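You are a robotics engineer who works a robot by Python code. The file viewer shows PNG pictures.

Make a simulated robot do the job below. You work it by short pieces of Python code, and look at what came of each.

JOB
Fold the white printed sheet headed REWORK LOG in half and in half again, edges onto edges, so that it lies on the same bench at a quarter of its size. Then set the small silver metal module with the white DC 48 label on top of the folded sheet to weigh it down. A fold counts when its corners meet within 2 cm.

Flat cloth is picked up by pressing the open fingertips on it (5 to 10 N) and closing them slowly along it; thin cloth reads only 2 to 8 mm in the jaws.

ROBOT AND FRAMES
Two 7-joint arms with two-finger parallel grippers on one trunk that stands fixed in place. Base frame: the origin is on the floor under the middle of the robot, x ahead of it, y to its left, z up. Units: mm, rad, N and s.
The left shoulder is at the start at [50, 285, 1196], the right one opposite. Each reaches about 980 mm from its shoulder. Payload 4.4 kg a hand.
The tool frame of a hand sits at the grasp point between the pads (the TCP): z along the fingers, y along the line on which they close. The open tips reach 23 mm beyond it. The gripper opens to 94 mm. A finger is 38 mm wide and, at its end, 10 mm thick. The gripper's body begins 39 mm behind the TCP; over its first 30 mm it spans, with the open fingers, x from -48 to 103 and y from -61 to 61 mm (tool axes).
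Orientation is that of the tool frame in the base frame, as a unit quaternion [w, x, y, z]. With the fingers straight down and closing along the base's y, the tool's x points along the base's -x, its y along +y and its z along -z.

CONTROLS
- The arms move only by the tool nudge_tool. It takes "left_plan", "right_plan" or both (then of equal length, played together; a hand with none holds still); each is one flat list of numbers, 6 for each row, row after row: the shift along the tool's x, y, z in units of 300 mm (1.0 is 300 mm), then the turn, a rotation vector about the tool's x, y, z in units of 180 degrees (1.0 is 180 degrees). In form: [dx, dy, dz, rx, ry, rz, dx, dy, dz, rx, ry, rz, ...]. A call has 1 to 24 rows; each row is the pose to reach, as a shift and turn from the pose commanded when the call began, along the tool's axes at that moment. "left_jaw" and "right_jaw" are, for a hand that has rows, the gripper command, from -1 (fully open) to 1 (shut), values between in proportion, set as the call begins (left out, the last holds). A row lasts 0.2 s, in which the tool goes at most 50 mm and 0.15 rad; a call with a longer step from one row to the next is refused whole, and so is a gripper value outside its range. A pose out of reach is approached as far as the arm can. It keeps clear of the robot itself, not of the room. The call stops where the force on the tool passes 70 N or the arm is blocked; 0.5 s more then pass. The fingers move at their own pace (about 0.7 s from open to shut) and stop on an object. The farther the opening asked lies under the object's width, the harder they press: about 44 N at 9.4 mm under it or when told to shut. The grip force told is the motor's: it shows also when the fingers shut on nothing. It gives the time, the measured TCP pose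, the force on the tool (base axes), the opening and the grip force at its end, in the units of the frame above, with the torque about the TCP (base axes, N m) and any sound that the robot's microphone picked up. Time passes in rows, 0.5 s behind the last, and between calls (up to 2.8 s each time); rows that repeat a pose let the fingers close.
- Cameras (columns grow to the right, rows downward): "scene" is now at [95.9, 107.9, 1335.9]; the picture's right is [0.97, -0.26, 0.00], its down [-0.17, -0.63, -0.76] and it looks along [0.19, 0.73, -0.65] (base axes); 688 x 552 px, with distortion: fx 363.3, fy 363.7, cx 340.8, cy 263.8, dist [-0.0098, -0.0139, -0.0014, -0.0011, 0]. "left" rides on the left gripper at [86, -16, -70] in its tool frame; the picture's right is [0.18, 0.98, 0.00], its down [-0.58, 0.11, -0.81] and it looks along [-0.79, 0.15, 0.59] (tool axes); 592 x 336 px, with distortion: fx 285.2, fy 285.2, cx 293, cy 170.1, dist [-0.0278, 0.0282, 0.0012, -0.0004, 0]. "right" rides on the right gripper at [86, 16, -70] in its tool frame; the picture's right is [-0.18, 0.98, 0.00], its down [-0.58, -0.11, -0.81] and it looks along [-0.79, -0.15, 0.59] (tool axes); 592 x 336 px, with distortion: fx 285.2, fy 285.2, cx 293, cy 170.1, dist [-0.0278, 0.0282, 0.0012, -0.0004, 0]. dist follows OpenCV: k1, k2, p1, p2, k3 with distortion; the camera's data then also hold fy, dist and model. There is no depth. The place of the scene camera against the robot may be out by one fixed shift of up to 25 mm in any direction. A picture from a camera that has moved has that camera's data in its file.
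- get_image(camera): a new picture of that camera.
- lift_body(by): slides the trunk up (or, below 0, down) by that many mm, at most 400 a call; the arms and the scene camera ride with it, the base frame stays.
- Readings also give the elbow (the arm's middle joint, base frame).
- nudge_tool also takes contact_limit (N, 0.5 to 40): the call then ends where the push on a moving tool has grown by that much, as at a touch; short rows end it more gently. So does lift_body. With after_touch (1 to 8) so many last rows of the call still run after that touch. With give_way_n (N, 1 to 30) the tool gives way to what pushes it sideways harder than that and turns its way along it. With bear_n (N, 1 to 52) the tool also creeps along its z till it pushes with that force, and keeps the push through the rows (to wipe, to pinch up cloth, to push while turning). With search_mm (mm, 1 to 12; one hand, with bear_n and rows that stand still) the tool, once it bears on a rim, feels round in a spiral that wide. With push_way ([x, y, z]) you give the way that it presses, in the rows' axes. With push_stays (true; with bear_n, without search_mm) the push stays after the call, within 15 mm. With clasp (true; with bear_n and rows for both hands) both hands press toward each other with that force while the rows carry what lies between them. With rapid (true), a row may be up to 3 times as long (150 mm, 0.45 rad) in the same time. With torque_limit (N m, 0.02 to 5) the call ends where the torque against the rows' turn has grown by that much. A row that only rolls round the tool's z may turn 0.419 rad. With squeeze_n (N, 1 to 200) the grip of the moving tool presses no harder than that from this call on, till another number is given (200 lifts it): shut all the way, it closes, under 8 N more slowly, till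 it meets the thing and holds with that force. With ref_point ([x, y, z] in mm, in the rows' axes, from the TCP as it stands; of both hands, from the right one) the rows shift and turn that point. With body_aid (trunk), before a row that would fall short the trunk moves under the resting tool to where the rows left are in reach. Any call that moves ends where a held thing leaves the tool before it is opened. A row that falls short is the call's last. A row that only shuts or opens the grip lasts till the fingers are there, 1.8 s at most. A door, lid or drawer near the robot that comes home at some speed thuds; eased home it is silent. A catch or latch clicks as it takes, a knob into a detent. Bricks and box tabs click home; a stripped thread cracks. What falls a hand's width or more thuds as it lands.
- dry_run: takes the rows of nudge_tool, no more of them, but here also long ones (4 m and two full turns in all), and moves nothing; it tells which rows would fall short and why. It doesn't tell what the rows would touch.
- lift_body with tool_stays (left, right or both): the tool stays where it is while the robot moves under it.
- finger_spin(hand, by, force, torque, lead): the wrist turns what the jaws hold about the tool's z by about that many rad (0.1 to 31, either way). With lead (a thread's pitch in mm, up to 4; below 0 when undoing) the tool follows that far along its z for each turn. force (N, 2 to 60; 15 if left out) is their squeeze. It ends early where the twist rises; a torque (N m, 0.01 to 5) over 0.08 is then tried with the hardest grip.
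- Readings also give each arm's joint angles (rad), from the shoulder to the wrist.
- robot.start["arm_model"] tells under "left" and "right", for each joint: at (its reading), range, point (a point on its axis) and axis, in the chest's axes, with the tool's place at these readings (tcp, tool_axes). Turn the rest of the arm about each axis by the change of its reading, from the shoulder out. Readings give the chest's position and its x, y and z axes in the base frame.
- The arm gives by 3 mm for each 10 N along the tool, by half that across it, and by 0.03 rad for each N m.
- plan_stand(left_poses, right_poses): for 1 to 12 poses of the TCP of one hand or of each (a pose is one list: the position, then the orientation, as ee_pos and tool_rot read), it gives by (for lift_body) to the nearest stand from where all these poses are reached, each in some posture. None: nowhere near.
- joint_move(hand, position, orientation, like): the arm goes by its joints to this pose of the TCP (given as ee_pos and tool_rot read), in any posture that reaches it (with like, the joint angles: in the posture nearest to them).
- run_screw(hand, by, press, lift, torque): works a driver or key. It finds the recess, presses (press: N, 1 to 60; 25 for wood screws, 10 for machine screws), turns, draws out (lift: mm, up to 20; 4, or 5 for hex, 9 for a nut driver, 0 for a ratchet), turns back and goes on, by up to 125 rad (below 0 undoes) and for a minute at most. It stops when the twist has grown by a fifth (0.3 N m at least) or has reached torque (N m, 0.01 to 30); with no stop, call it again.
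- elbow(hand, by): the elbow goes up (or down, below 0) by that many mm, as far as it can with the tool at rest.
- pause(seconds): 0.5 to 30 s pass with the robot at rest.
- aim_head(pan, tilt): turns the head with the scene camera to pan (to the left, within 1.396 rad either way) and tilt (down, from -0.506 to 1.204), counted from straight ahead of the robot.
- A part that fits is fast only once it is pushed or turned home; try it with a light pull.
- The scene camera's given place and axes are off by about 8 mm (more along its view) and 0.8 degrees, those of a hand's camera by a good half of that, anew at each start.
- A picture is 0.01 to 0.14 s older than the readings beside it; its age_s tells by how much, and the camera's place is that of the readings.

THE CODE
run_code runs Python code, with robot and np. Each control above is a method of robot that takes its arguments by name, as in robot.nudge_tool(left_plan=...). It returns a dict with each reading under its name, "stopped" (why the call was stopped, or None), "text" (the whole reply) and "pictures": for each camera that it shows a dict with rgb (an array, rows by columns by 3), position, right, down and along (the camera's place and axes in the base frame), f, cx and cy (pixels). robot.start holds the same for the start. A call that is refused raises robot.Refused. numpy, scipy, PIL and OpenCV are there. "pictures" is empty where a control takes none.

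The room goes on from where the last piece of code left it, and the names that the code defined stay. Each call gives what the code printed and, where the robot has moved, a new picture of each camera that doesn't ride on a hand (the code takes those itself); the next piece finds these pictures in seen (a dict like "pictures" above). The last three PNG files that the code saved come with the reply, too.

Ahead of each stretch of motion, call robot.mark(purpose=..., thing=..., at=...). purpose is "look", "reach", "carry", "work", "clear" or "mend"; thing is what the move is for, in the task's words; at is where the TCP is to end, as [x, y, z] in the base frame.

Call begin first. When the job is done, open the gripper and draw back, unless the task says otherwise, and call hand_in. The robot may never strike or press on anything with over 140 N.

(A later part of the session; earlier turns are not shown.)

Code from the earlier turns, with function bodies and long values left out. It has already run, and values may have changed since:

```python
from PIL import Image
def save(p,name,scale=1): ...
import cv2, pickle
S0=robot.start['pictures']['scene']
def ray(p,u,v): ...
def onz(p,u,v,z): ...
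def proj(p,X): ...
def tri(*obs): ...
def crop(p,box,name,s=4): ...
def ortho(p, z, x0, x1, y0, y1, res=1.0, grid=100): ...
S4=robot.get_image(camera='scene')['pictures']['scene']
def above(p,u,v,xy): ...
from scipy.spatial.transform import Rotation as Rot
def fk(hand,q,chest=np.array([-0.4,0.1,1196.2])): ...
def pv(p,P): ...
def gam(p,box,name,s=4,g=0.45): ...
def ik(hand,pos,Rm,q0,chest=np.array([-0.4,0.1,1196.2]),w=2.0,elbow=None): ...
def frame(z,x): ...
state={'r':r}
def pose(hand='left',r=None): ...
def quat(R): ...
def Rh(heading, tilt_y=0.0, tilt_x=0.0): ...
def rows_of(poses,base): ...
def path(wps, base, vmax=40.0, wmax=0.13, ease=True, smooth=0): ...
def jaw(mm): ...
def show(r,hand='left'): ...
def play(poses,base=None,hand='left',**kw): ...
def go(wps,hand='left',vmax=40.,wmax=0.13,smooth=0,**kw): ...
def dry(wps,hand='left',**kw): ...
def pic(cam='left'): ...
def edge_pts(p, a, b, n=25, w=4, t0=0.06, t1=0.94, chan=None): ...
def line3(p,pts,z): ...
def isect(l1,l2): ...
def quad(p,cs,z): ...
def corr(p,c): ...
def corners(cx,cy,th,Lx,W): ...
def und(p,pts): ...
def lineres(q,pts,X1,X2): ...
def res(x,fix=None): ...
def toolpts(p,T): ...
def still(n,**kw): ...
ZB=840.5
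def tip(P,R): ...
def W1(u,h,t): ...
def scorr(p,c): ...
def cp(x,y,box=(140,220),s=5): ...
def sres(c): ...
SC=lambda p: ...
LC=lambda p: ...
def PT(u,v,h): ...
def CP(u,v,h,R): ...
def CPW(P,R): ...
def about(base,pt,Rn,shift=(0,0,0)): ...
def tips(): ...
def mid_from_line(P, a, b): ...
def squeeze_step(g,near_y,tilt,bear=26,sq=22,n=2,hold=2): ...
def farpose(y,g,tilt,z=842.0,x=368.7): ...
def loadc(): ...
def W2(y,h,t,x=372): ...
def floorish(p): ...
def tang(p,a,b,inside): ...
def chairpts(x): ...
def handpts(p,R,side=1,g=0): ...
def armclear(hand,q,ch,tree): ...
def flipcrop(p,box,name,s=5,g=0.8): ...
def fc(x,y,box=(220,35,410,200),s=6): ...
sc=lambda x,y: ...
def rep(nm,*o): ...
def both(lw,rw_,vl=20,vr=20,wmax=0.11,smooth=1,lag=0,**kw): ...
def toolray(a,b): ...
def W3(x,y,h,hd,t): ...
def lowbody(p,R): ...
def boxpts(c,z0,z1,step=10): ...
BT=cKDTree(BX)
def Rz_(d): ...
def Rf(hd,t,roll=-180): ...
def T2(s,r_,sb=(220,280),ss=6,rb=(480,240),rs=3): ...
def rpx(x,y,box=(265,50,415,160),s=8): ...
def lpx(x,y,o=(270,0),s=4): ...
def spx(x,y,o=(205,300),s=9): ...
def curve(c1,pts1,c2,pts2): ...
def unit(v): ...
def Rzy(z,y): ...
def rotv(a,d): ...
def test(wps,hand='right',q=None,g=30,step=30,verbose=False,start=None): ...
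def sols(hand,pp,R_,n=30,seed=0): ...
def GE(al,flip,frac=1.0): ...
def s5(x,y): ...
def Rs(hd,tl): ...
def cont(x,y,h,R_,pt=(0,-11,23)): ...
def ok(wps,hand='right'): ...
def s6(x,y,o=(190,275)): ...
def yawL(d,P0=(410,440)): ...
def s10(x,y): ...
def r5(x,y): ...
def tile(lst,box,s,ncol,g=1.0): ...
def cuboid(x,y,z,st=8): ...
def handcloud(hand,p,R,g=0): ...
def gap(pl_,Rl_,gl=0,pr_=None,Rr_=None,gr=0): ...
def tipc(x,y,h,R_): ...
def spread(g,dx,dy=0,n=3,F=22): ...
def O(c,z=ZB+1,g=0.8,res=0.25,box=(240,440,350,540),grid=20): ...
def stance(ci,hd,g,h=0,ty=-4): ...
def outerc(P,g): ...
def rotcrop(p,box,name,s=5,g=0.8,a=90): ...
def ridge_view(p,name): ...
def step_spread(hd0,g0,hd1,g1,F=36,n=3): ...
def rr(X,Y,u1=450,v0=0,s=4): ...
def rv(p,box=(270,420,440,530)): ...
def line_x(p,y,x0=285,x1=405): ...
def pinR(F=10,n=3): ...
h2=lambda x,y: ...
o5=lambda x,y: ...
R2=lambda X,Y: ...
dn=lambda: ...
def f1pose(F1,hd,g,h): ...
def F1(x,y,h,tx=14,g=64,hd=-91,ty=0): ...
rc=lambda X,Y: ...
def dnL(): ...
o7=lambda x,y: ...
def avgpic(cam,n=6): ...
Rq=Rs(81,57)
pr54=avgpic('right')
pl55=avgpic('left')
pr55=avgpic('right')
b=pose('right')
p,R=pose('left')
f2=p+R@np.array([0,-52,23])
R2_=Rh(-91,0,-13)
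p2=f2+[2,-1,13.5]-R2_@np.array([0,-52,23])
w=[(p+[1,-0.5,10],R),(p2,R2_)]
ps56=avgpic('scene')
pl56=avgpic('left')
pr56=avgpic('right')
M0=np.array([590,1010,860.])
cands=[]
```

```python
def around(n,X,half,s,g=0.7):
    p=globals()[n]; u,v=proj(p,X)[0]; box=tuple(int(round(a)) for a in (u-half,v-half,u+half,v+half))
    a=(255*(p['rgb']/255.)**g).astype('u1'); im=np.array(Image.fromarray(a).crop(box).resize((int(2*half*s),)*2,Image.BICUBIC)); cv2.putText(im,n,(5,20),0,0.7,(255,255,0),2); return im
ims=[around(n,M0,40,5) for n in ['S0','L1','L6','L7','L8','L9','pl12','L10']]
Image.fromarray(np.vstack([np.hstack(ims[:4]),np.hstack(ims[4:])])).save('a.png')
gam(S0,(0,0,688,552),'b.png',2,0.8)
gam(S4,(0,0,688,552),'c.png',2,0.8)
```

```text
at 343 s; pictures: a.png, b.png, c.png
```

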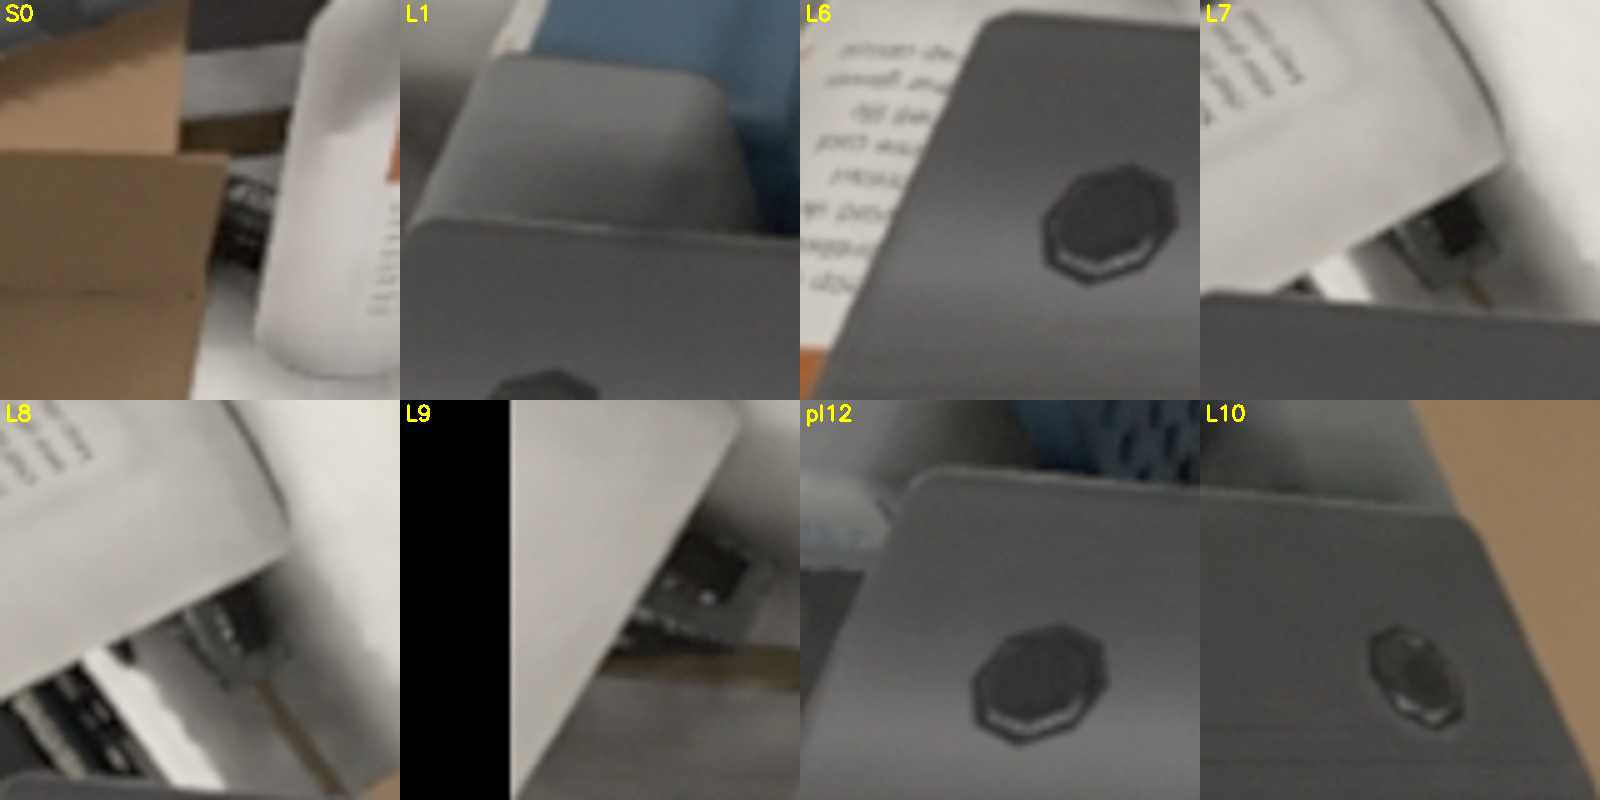

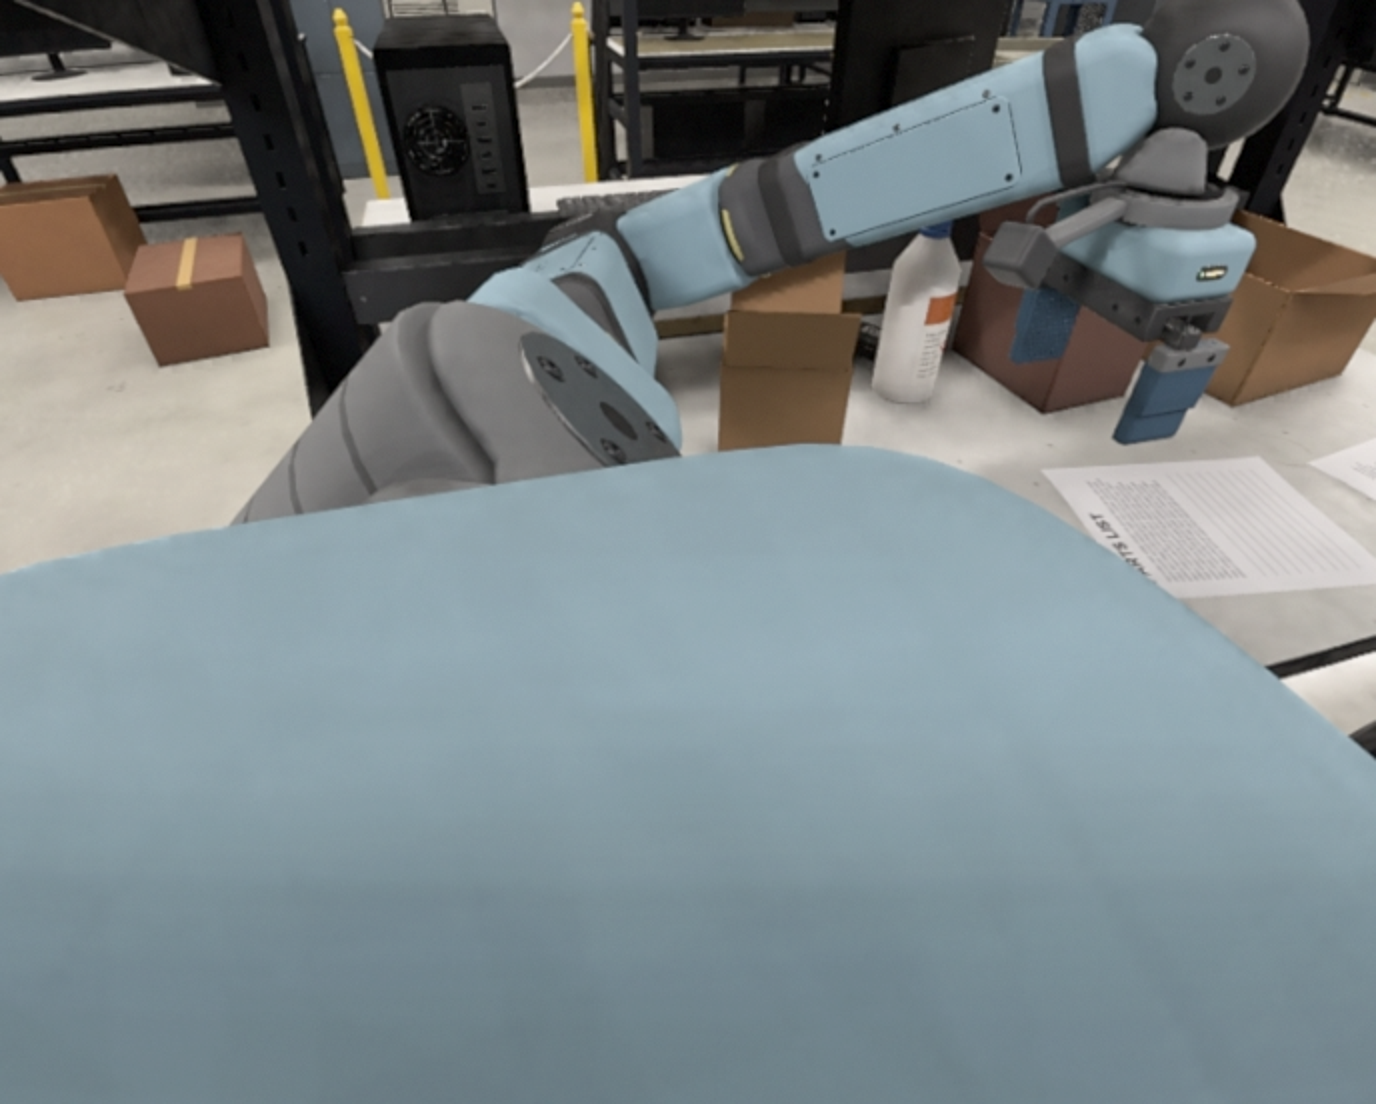

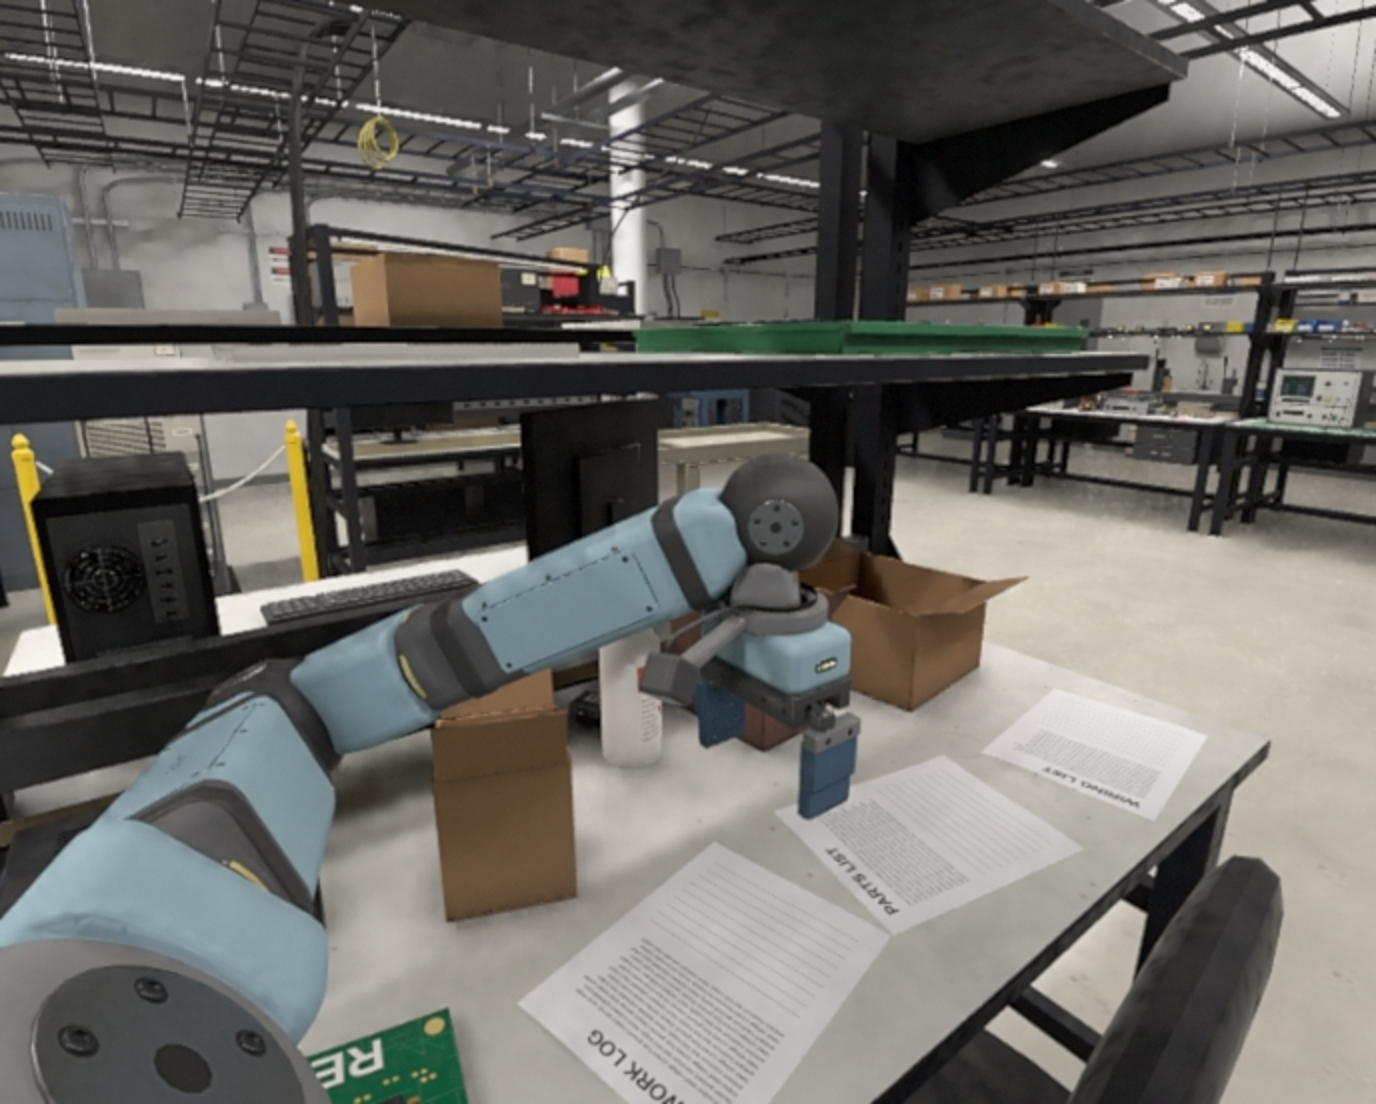

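```python
pics={k:v for k,v in globals().items() if isinstance(v,dict) and 'rgb' in v and 'position' in v and 'dist' in v}
def sees(v,X):
    d=np.array(X)-np.array(v['position'])
    if d@v['along']<=0: return None
    uv=proj(v,X)[0]; H,W=v['rgb'].shape[:2]; ang=np.degrees(np.arccos(d@v['along']/np.linalg.norm(d)))
    if 3<uv[0]<W-3 and 3<uv[1]<H-3 and ang<55:
        if W==592 and uv[1]>205 and 60<uv[0]<520: return None
        return uv.round()
for X in [(-100,480,850),(-100,700,850),(0,720,850),(100,720,850),(-100,950,850),(250,950,850),(350,1000,850)]:
    print(X,[k for k,v in pics.items() if sees(v,X) is not None and (v['rgb'].shape[1]==592 or k in('S0','S2','S4','S1','S3','S8','c0'))])
print([k for k in pics if not (k[0] in 'SL' and k[1:].isdigit()) and not k[2:].isdigit()])
```

```text
(-100, 480, 850) ['S0', 'S2', 'c0']
(-100, 700, 850) ['S0', 'S2', 'L1', 'L2', 'L3', 'L4', 'L5', 'L6', 'c0', 'pl23', 'pl24', 'pl27', 'pl28']
(0, 720, 850) ['S0', 'S2', 'S4', 'L1', 'L3', 'L4', 'L5', 'c0', 'pl12']
(100, 720, 850) ['S0', 'S2', 'S4', 'L1', 'S8', 'c0', 'pr', 'prA', 'pl6', 'pl7', 'pl8', 'pl9', 'pl12']
(-100, 950, 850) ['S0', 'c0', 'pl6', 'pl7', 'pl8', 'pl9', 'pl31']
(250, 950, 850) ['S0', 'S2', 'S3', 'S4', 'S8', 'c0', 'R2p', 'R3p', 'pr', 'prA']
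(350, 1000, 850) ['S0', 'S2', 'S3', 'S4', 'S8', 'c0', 'R2p', 'R3p', 'pr', 'prA']
['L', 'ps', 'p0', 'c0', 'La', 'P_', 'S_', 'q_', 'S', 'R2p', 'R3p', 'pl', 'pr', 'psA', 'plA', 'prA', 'cam', 'Rr', 'p_', 'L_']
at 343 s; pictures: none, as the robot has not moved
```

```python
def mk(n,s=1.4,g=0.6):
    p=pics[n]; a=(255*(p['rgb']/255.)**g).astype('u1'); a=np.array(Image.fromarray(a).resize((int(a.shape[1]*s),int(a.shape[0]*s)),Image.BICUBIC)); cv2.putText(a,n,(5,20),0,0.7,(255,255,0),2)
    for X in [(-100,480,841),(-100,700,841),(0,720,841),(100,720,841),(-100,950,841),(250,950,841)]:
        uv=sees(p,X)
        if uv is not None: cv2.circle(a,tuple(int(t*s) for t in uv),4,(255,0,0),1); cv2.putText(a,'%d,%d'%X[:2],tuple(int(t*s) for t in uv),0,0.4,(255,0,0),1)
    return a
ims=[mk(n) for n in ['L1','L3','L6','pl12']]
Image.fromarray(np.vstack([np.hstack(ims[:2]),np.hstack(ims[2:])])).save('a.png')
ims=[mk(n) for n in ['pl9','pl31','pl23','R3p']]
Image.fromarray(np.vstack([np.hstack(ims[:2]),np.hstack(ims[2:])])).save('b.png')
Image.fromarray(mk('S2',1.6)).save('c.png')
```

```text
at 343 s; pictures: a.png, b.png, c.png
```

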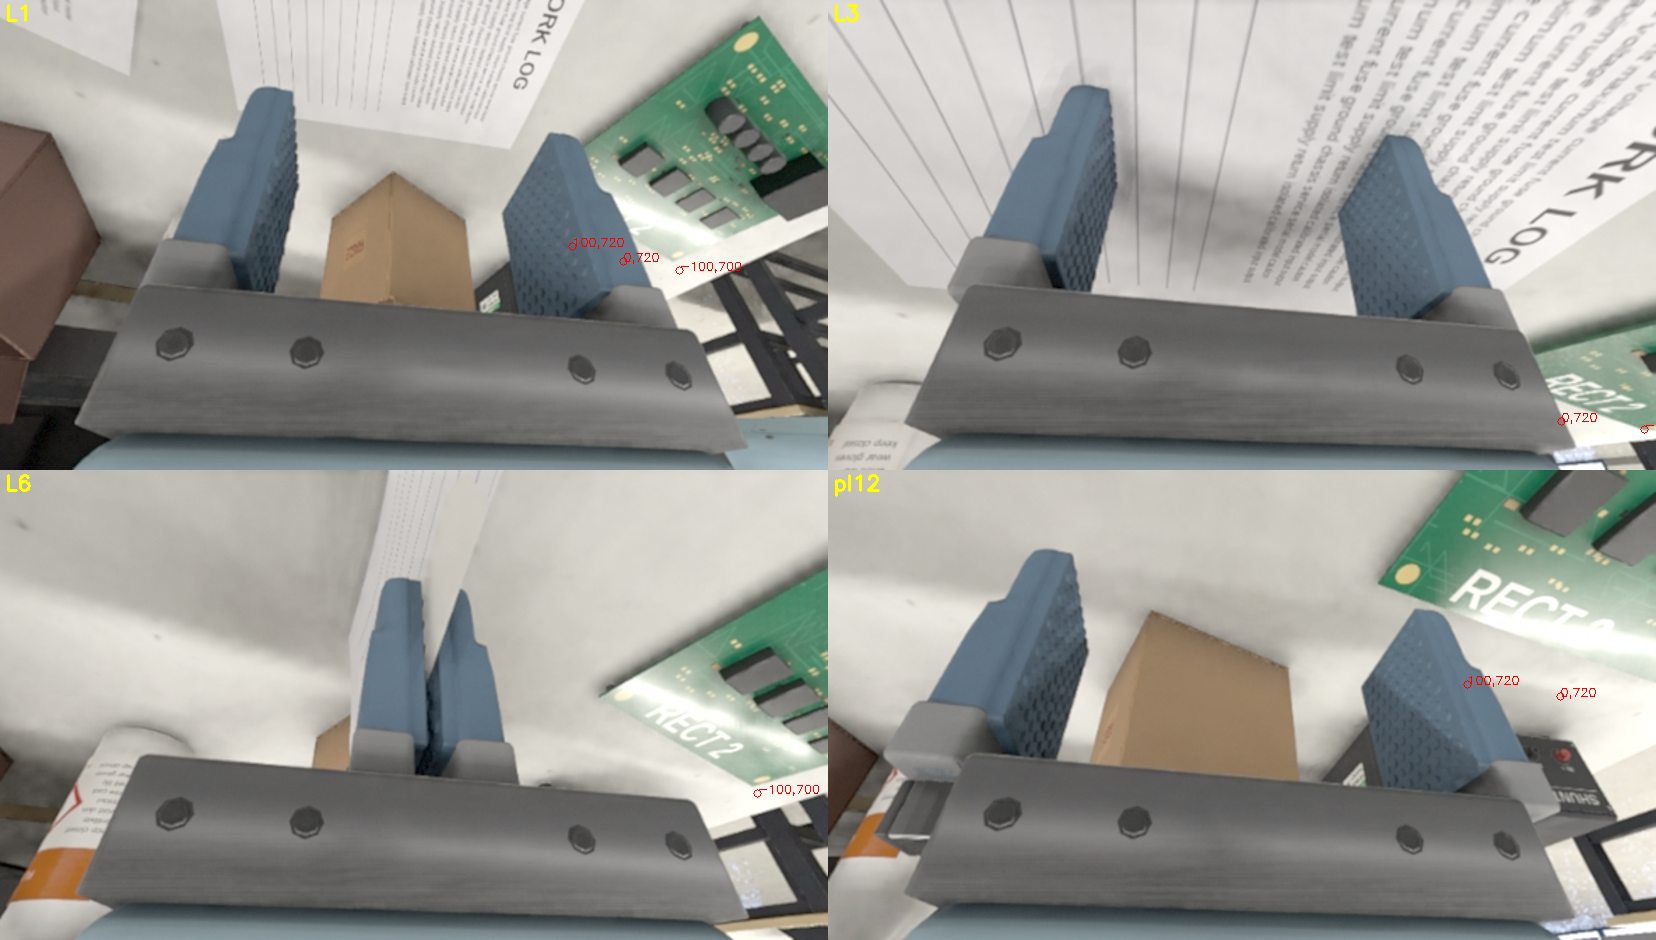

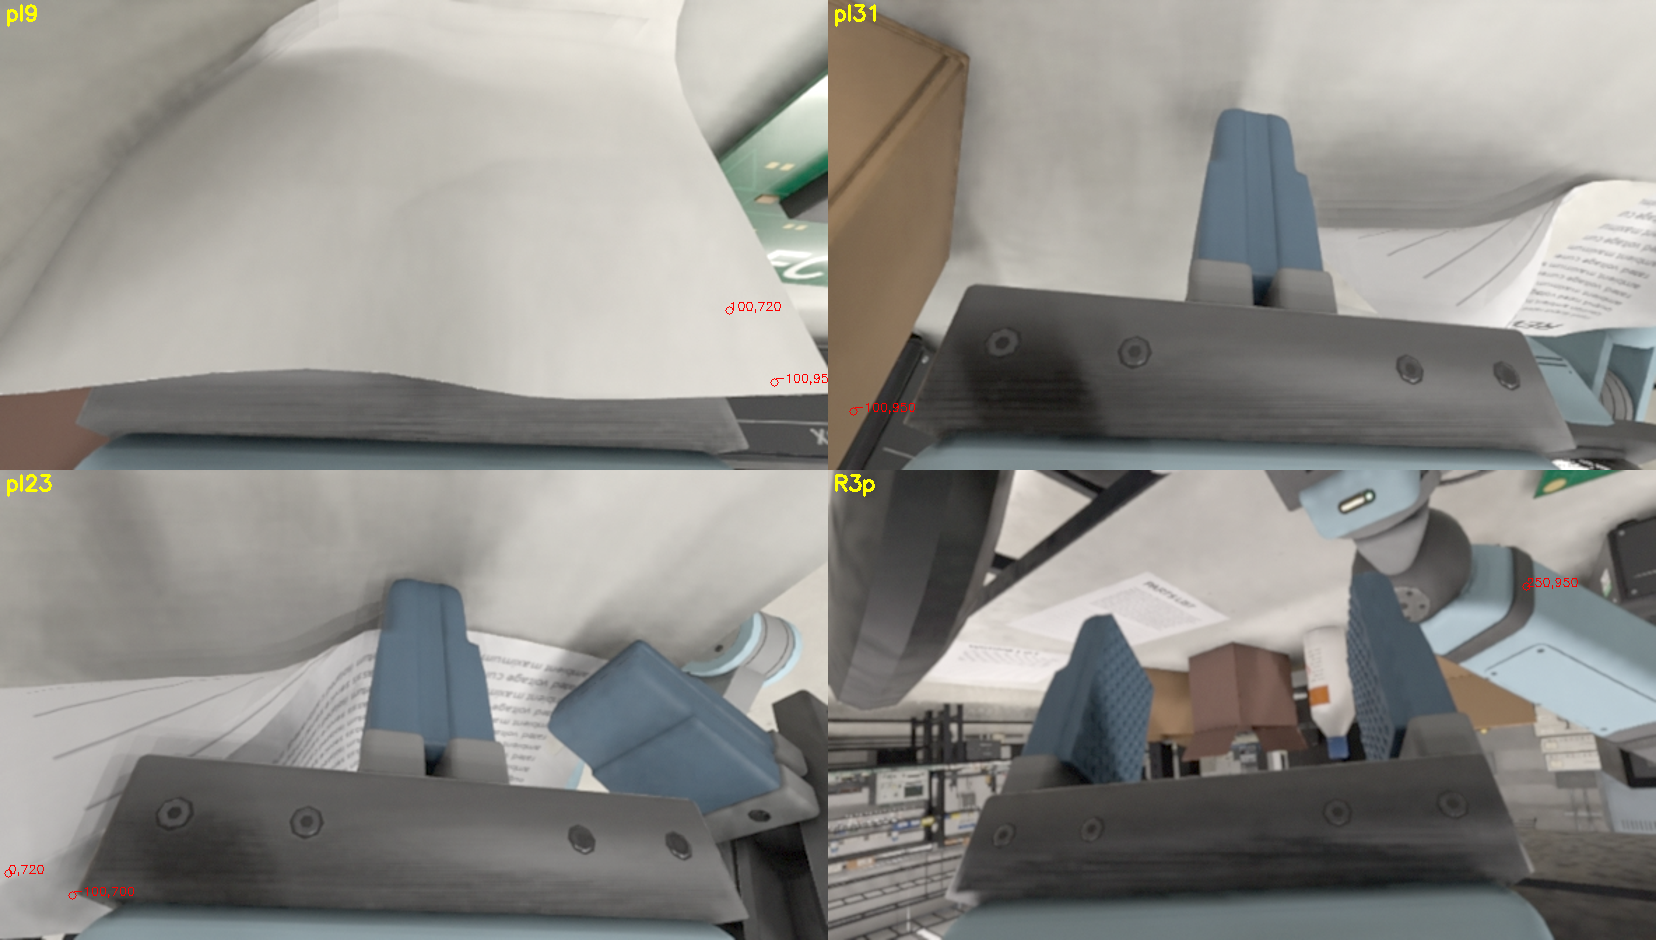

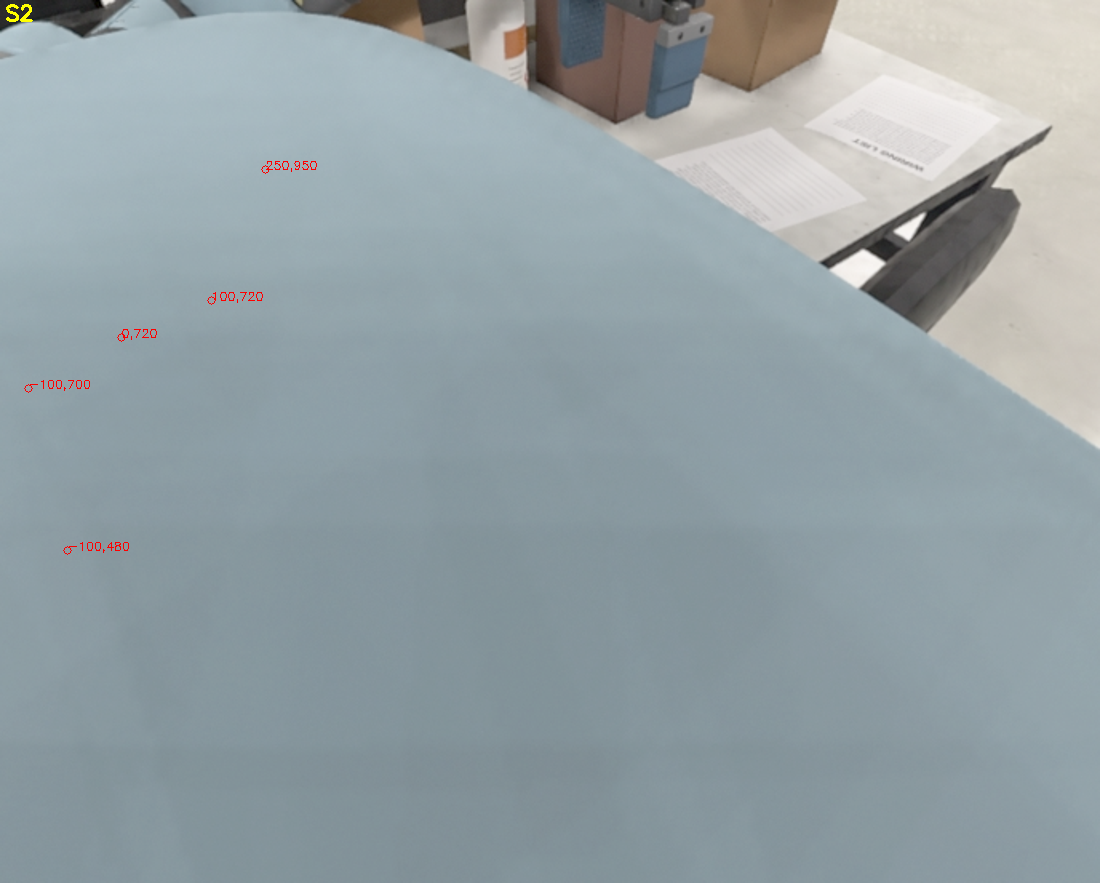

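```python
am=robot.start['arm_model']['left']; print(am)
print({k:v for k,v in state['r'].items() if k not in('pictures','text')})
print(BT.data.min(0),BT.data.max(0),len(BT.data))
```

```text
{'at': [0.74787, 1.28456, -0.37769, 2.17067, 1.6146, -2.00922, 0.76585], 'range': [[-1.15192, 2.96706], [-0.40143, 2.56563], [-2.56563, 2.56563], [0.03491, 2.51327], [-2.86234, 2.86234], [-2.00713, 2.00713], [-3.00197, 3.00197]], 'point': [[50.0, 209.4, 0.0], [50.0, 285.0, 0.0], [74.2, 405.9, -26.1], [149.1, 685.8, -79.5], [246.2, 620.2, -24.3], [423.7, 449.5, 91.2], [423.7, 449.5, 36.2]], 'axis': [[0.0, -1.0, 0.0], [0.7331, 0.0, 0.6801], [-0.192, -0.9593, 0.2069], [0.3361, -0.2624, -0.9045], [-0.6526, 0.6275, -0.4246], [-0.6931, -0.7209, 0.0], [0.0, 0.0, 1.0]], 'slides': [False, False, False, False, False, False, False], 'tcp': [423.7, 449.5, -70.8], 'tool_axes': [[-1.0, -0.0001, 0.0], [-0.0001, 1.0, 0.0], [0.0, 0.0, -1.0]]}
{'stopped': None, 'time_s': 343.3, 'left_ee_pos': [325.8, 465.0, 875.1], 'left_tool_rot': [0.063, 0.708, 0.7, 0.072], 'left_force': [-1.3, 1.6, 12.4], 'left_torque': [-0.07, 0.68, -0.14], 'left_opening': 93.4, 'left_finger_force': 0.0, 'left_joint angles': [0.445, 1.73, -1.019, 2.396, 1.054, -0.967, -0.689], 'left_elbow': [37.4, 700.6, 1224.2], 'right_ee_pos': [280.9, 390.6, 861.1], 'right_tool_rot': [0.037, 0.067, 0.875, 0.477], 'right_force': [-1.0, -1.5, 13.3], 'right_still pressing with': 14, 'right_torque': [0.14, -0.12, 0.0], 'right_opening': 0.0, 'right_finger_force': 33.5, 'right_joint angles': [0.962, -0.337, -1.73, 1.504, -2.737, 0.74, -0.843], 'right_elbow': [368.9, -129.7, 950.4], "left joints allow a turn about the tool's z of": [3.84, -3.665], 'trunk travel left (down, up)': [-256.0, 308.0], 'chest position': [-1.8, -1.7, 1176.3], 'chest axes':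 [[1.0, 0.0, 0.0014], [0.0, 1.0, 0.0017], [-0.0014, -0.0017, 1.0]], 'head pan, tilt': [0.698, 0.62]}
[269.  696.  840.5] [ 445.   895.  1050.5] 1408
at 343 s; pictures: none, as the robot has not moved
```

```python
def Rc(hd,tl,roll=0):
    # fingers pointing along heading hd, tilted tl from straight down; camera (tool +x) on top/forward side
    h,t=np.radians(hd),np.radians(tl)
    z=np.array([np.cos(h)*np.sin(t),np.sin(h)*np.sin(t),-np.cos(t)]); x=np.array([np.cos(h)*np.cos(t),np.sin(h)*np.cos(t),np.sin(t)])
    return np.c_[x,np.cross(z,x),z]@Rot.from_rotvec([0,0,np.radians(roll)]).as_matrix()
def curq(hand='left'): return np.array(state['r'][hand+'_joint angles'])
def curch(): return np.array(state['r']['chest position'])
def simpath(wps,hand='left',q=None,base=None,chs=None,show_=True,vmax=30):
    q=curq(hand) if q is None else q; base=base or pose(hand); chs=curch() if chs is None else chs; out=[]
    for p,R in path(wps,base,vmax,0.1,ease=False):
        q,e=ik(hand,p,R,q,chs); _,_,pts,_=fk(hand,q,chs); out.append((p,R,q,e,pts))
    if show_:
        for p,R,q,e,pts in out[::2]+out[-1:]: print(p.round(),'err',round(e,1),'elbow',pts[3].round(),'wrist',pts[5].round(),np.round(q,2).tolist(),armclear(hand,q,chs,BT))
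    return out
p,R=pose('left')
w=[(p+[2,0,30],R),(np.array([345,500,985.]),Rc(85,10)),(np.array([440,640,1110.]),Rc(70,45)),(np.array([515,800,1140.]),Rc(62,68))]
o=simpath(w); ok(w,'left')
```

```text
[328. 465. 905.] err 0.0 elbow [  26.  698. 1243.] wrist [ 297.  463. 1064.] [0.48, 1.78, -0.97, 2.42, 1.15, -1.0, -0.73] (170, 138)
[339. 488. 959.] err 0.0 elbow [  24.  697. 1245.] wrist [ 328.  469. 1119.] [0.53, 1.78, -0.82, 2.38, 1.35, -1.28, -0.89] (177, 115)
[ 359.  520. 1003.] err 0.0 elbow [  27.  698. 1239.] wrist [ 352.  479. 1160.] [0.56, 1.76, -0.7, 2.33, 1.36, -1.5, -1.02] (180, 92)
[ 386.  560. 1039.] err 0.0 elbow [  29.  699. 1236.] wrist [ 369.  494. 1185.] [0.57, 1.74, -0.62, 2.27, 1.24, -1.6, -1.15] (180, 98)
[ 413.  600. 1074.] err 0.0 elbow [  33.  700. 1232.] wrist [ 386.  511. 1207.] [0.56, 1.73, -0.55, 2.2, 1.09, -1.65, -1.3] (178, 69)
[ 440.  640. 1110.] err 0.0 elbow [  37.  700. 1228.] wrist [ 401.  532. 1224.] [0.55, 1.71, -0.49, 2.13, 0.92, -1.65, -1.46] (175, 69)
[ 465.  693. 1120.] err 0.0 elbow [  35.  699. 1234.] wrist [ 415.  575. 1218.] [0.52, 1.73, -0.52, 2.02, 0.78, -1.52, -1.55] (157, 65)
[ 490.  747. 1130.] err 0.0 elbow [  38.  700. 1231.] wrist [ 429.  620. 1210.] [0.5, 1.72, -0.53, 1.9, 0.64, -1.37, -1.61] (131, 58)
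[ 515.  800. 1140.] err 0.0 elbow [  46.  702. 1218.] wrist [ 444.  667. 1201.] [0.49, 1.68, -0.52, 1.76, 0.48, -1.23, -1.66] (109, 61)
[ 515.  800. 1140.] err 0.0 elbow [  46.  702. 1218.] wrist [ 444.  667. 1201.] [0.49, 1.68, -0.52, 1.76, 0.48, -1.23, -1.66] (109, 61)
every row is in reach
at 343 s; pictures: scene
```

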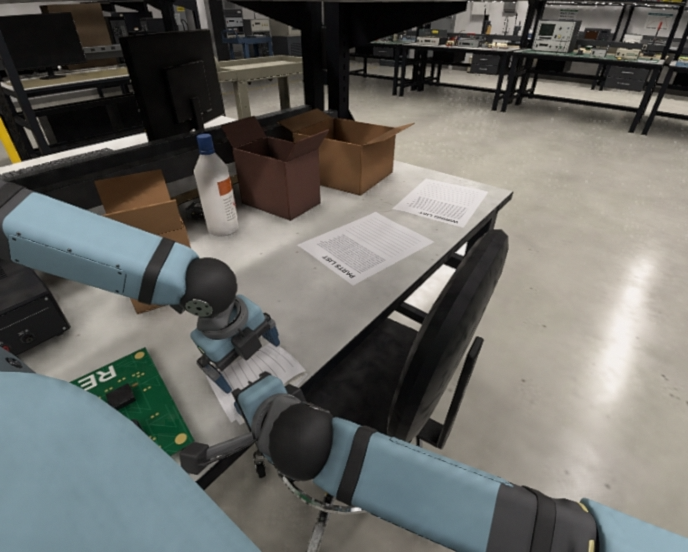

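```python
p,R=pose('left')
w=[(p+[2,0,25],R),(np.array([342,490,960.]),Rc(87,4))]
print([round(gap(*a,94),1) for a in w])
robot.mark(purpose='reach',thing='DC 48 module',at=[515.,800.,1140.])
r=go(w,'left',vmax=25,smooth=1)
ps57=avgpic('scene'); pl57=avgpic('left'); pr57=avgpic('right')
gam(ps57,(190,310,330,430),'a.png',7,1.0)
gam(pl57,(0,0,592,336),'b.png',2,1.0)
rotcrop(pr57,(120,0,450,210),'c.png',3,1.0)
```

```text
[np.float64(31.1), np.float64(88.4)]
t 344.5 stopped None pos [341.0, 491.1, 956.5] F [0.1, -0.9, -0.2] T [-0.01, 0.01, -0.01] open 93.4 grip 0.1 elbow [27.5, 699.1, 1242.1] q [0.524, 1.77, -0.812, 2.353, 1.424, -1.274, -0.929] chest z 1176.2
  > left joints allow a turn about the tool's z of: [2.094, -3.84]
at 345 s; pictures: scene, a.png, b.png, c.png
```

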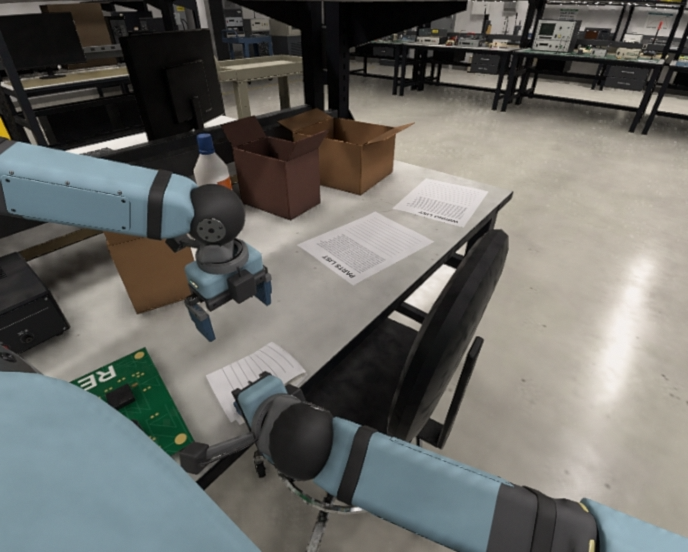

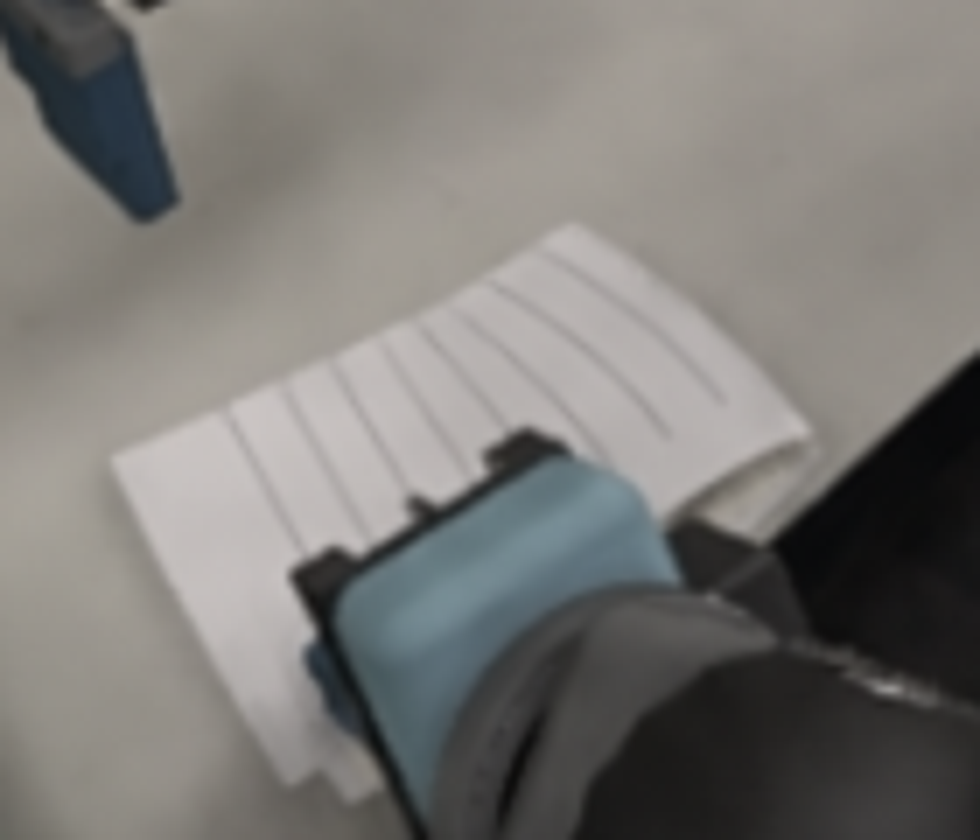

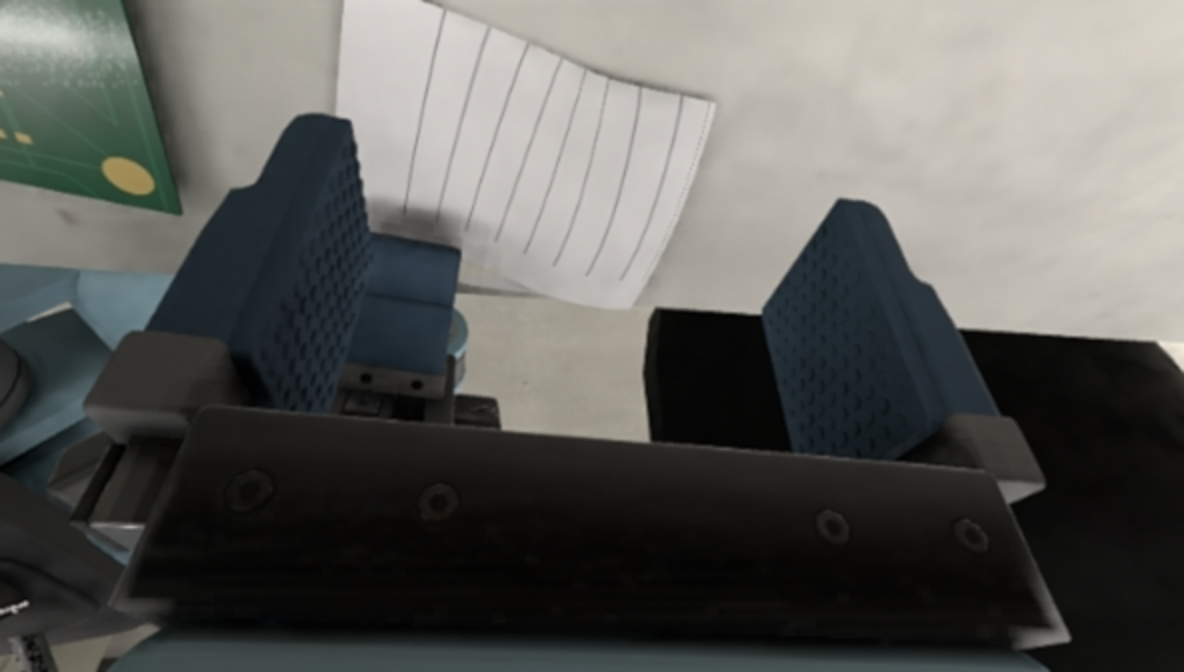

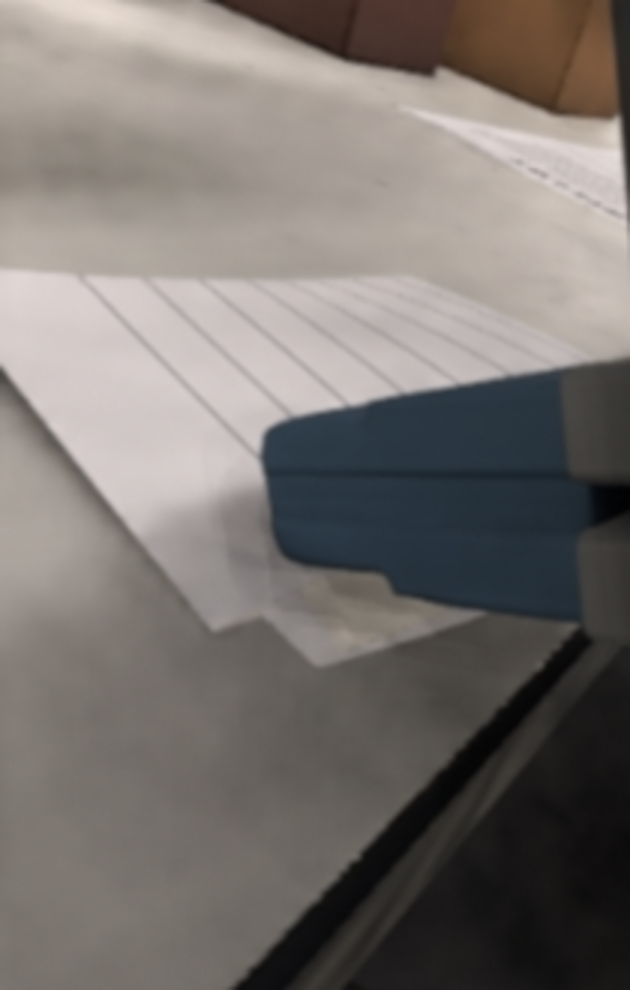

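```python
w=[(np.array([375,540,1030.]),Rc(82,18)),(np.array([440,640,1115.]),Rc(70,45)),(np.array([515,800,1140.]),Rc(62,68))]
if ok(w,'left'):
    robot.mark(purpose='reach',thing='DC 48 module',at=[515.,800.,1140.])
    r=go(w,'left',vmax=36,wmax=0.12,smooth=2)
ps58=avgpic('scene'); pl58=avgpic('left')
gam(pl58,(0,0,592,336),'b.png',3,0.7)
print(r['right_force'],r['right_ee_pos'])
```

```text
every row is in reach
t 347.8 stopped None pos [512.9, 795.8, 1143.9] F [0.0, -0.1, 0.7] T [0.02, -0.04, -0.02] open 93.4 grip 0.1 elbow [41.7, 705.0, 1220.8] q [0.511, 1.693, -0.548, 1.78, 0.485, -1.236, -1.651] chest z 1178.2
  > left joints allow a turn about the tool's z of: [2.269, -4.712]
[0.3, -1.5, 14.3] [280.4, 392.8, 862.3]
at 348 s; pictures: scene, b.png
```

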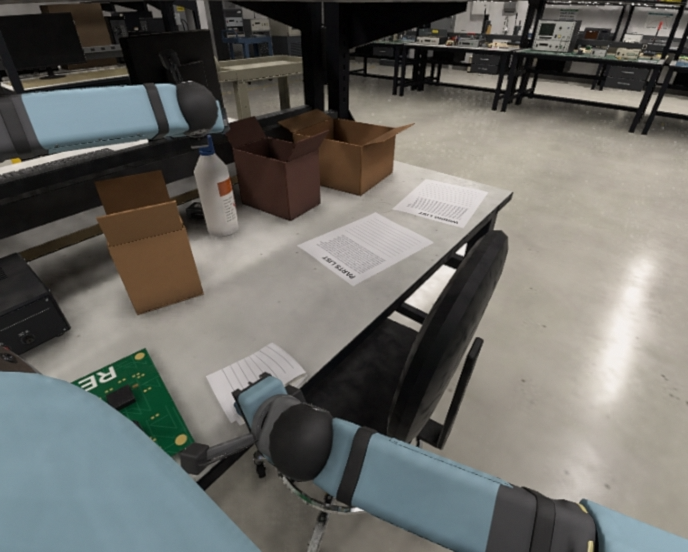

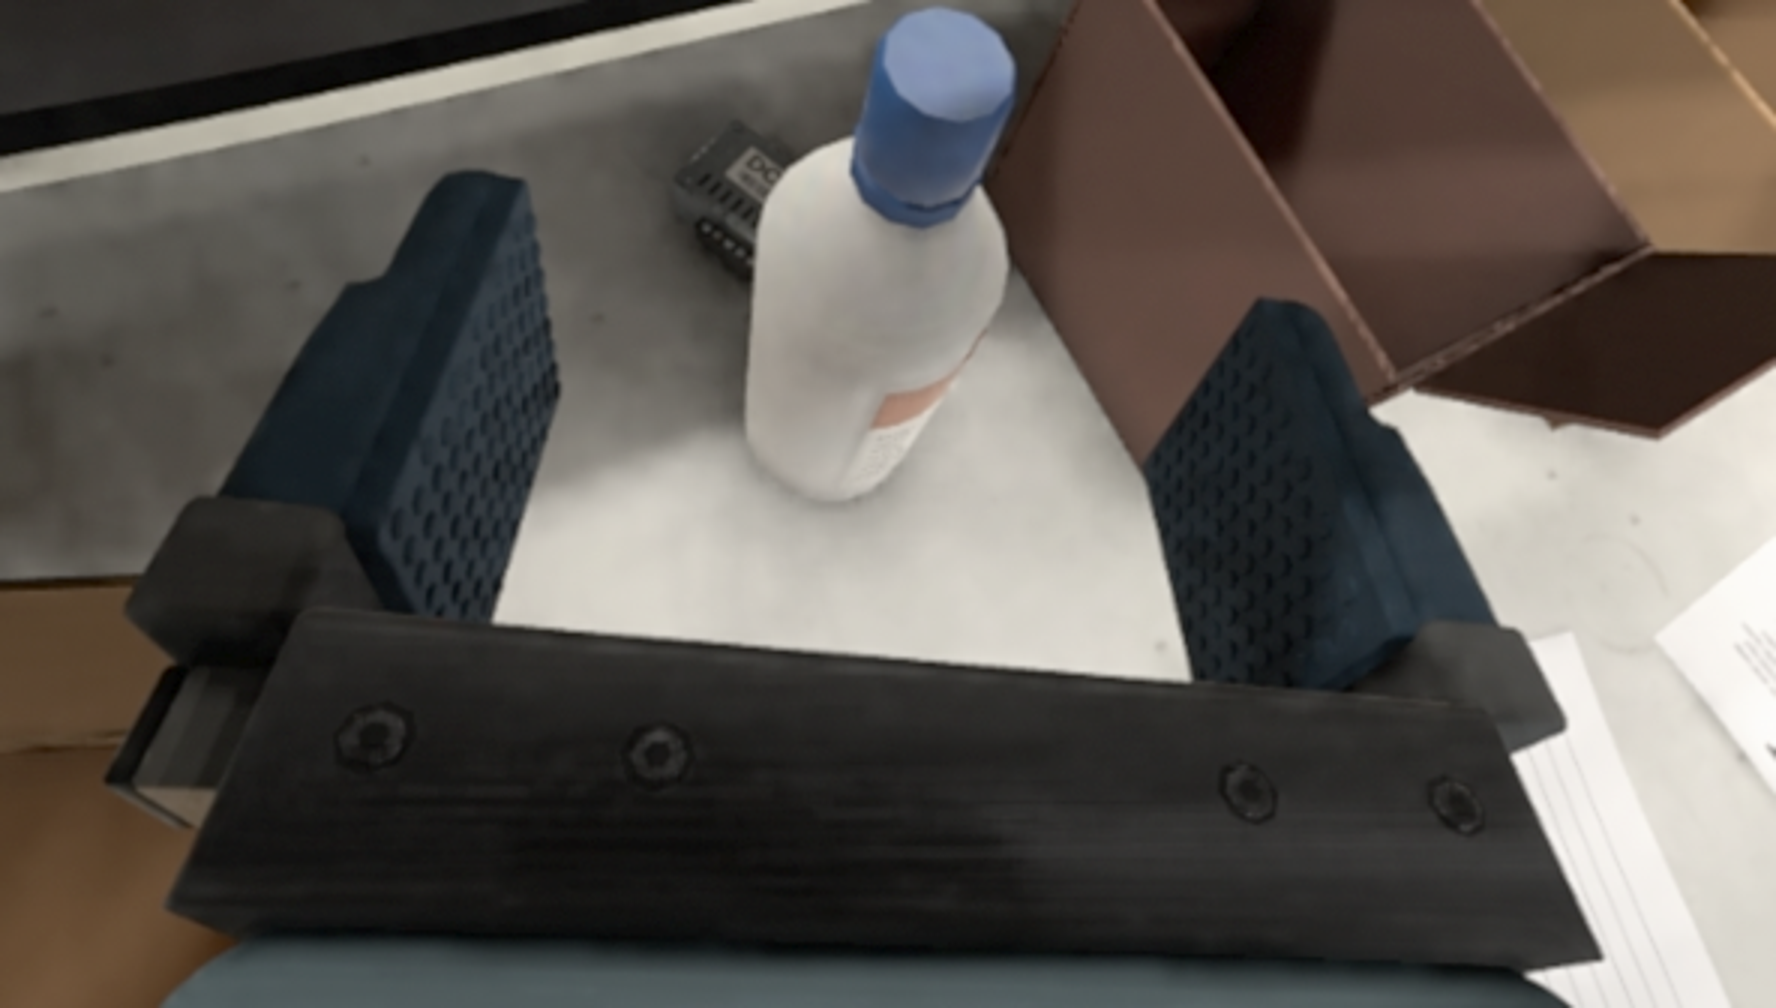

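```python
pl58=avgpic('left',10); ps58=avgpic('scene',10)
L=LC(pl58); S=SC(ps58)
gam(pl58,(205,25,285,105),'a.png',12,0.55)
gam(ps58,(80,120,260,320),'b.png',6,0.7)
O(L,ZB+30,g=0.6,res=0.5,box=(380,800,760,1160),grid=20).save('c.png')
print(L['position'])
```

```text
[ 482.4  774.8 1247.7]
at 348 s; pictures: a.png, b.png, c.png
```

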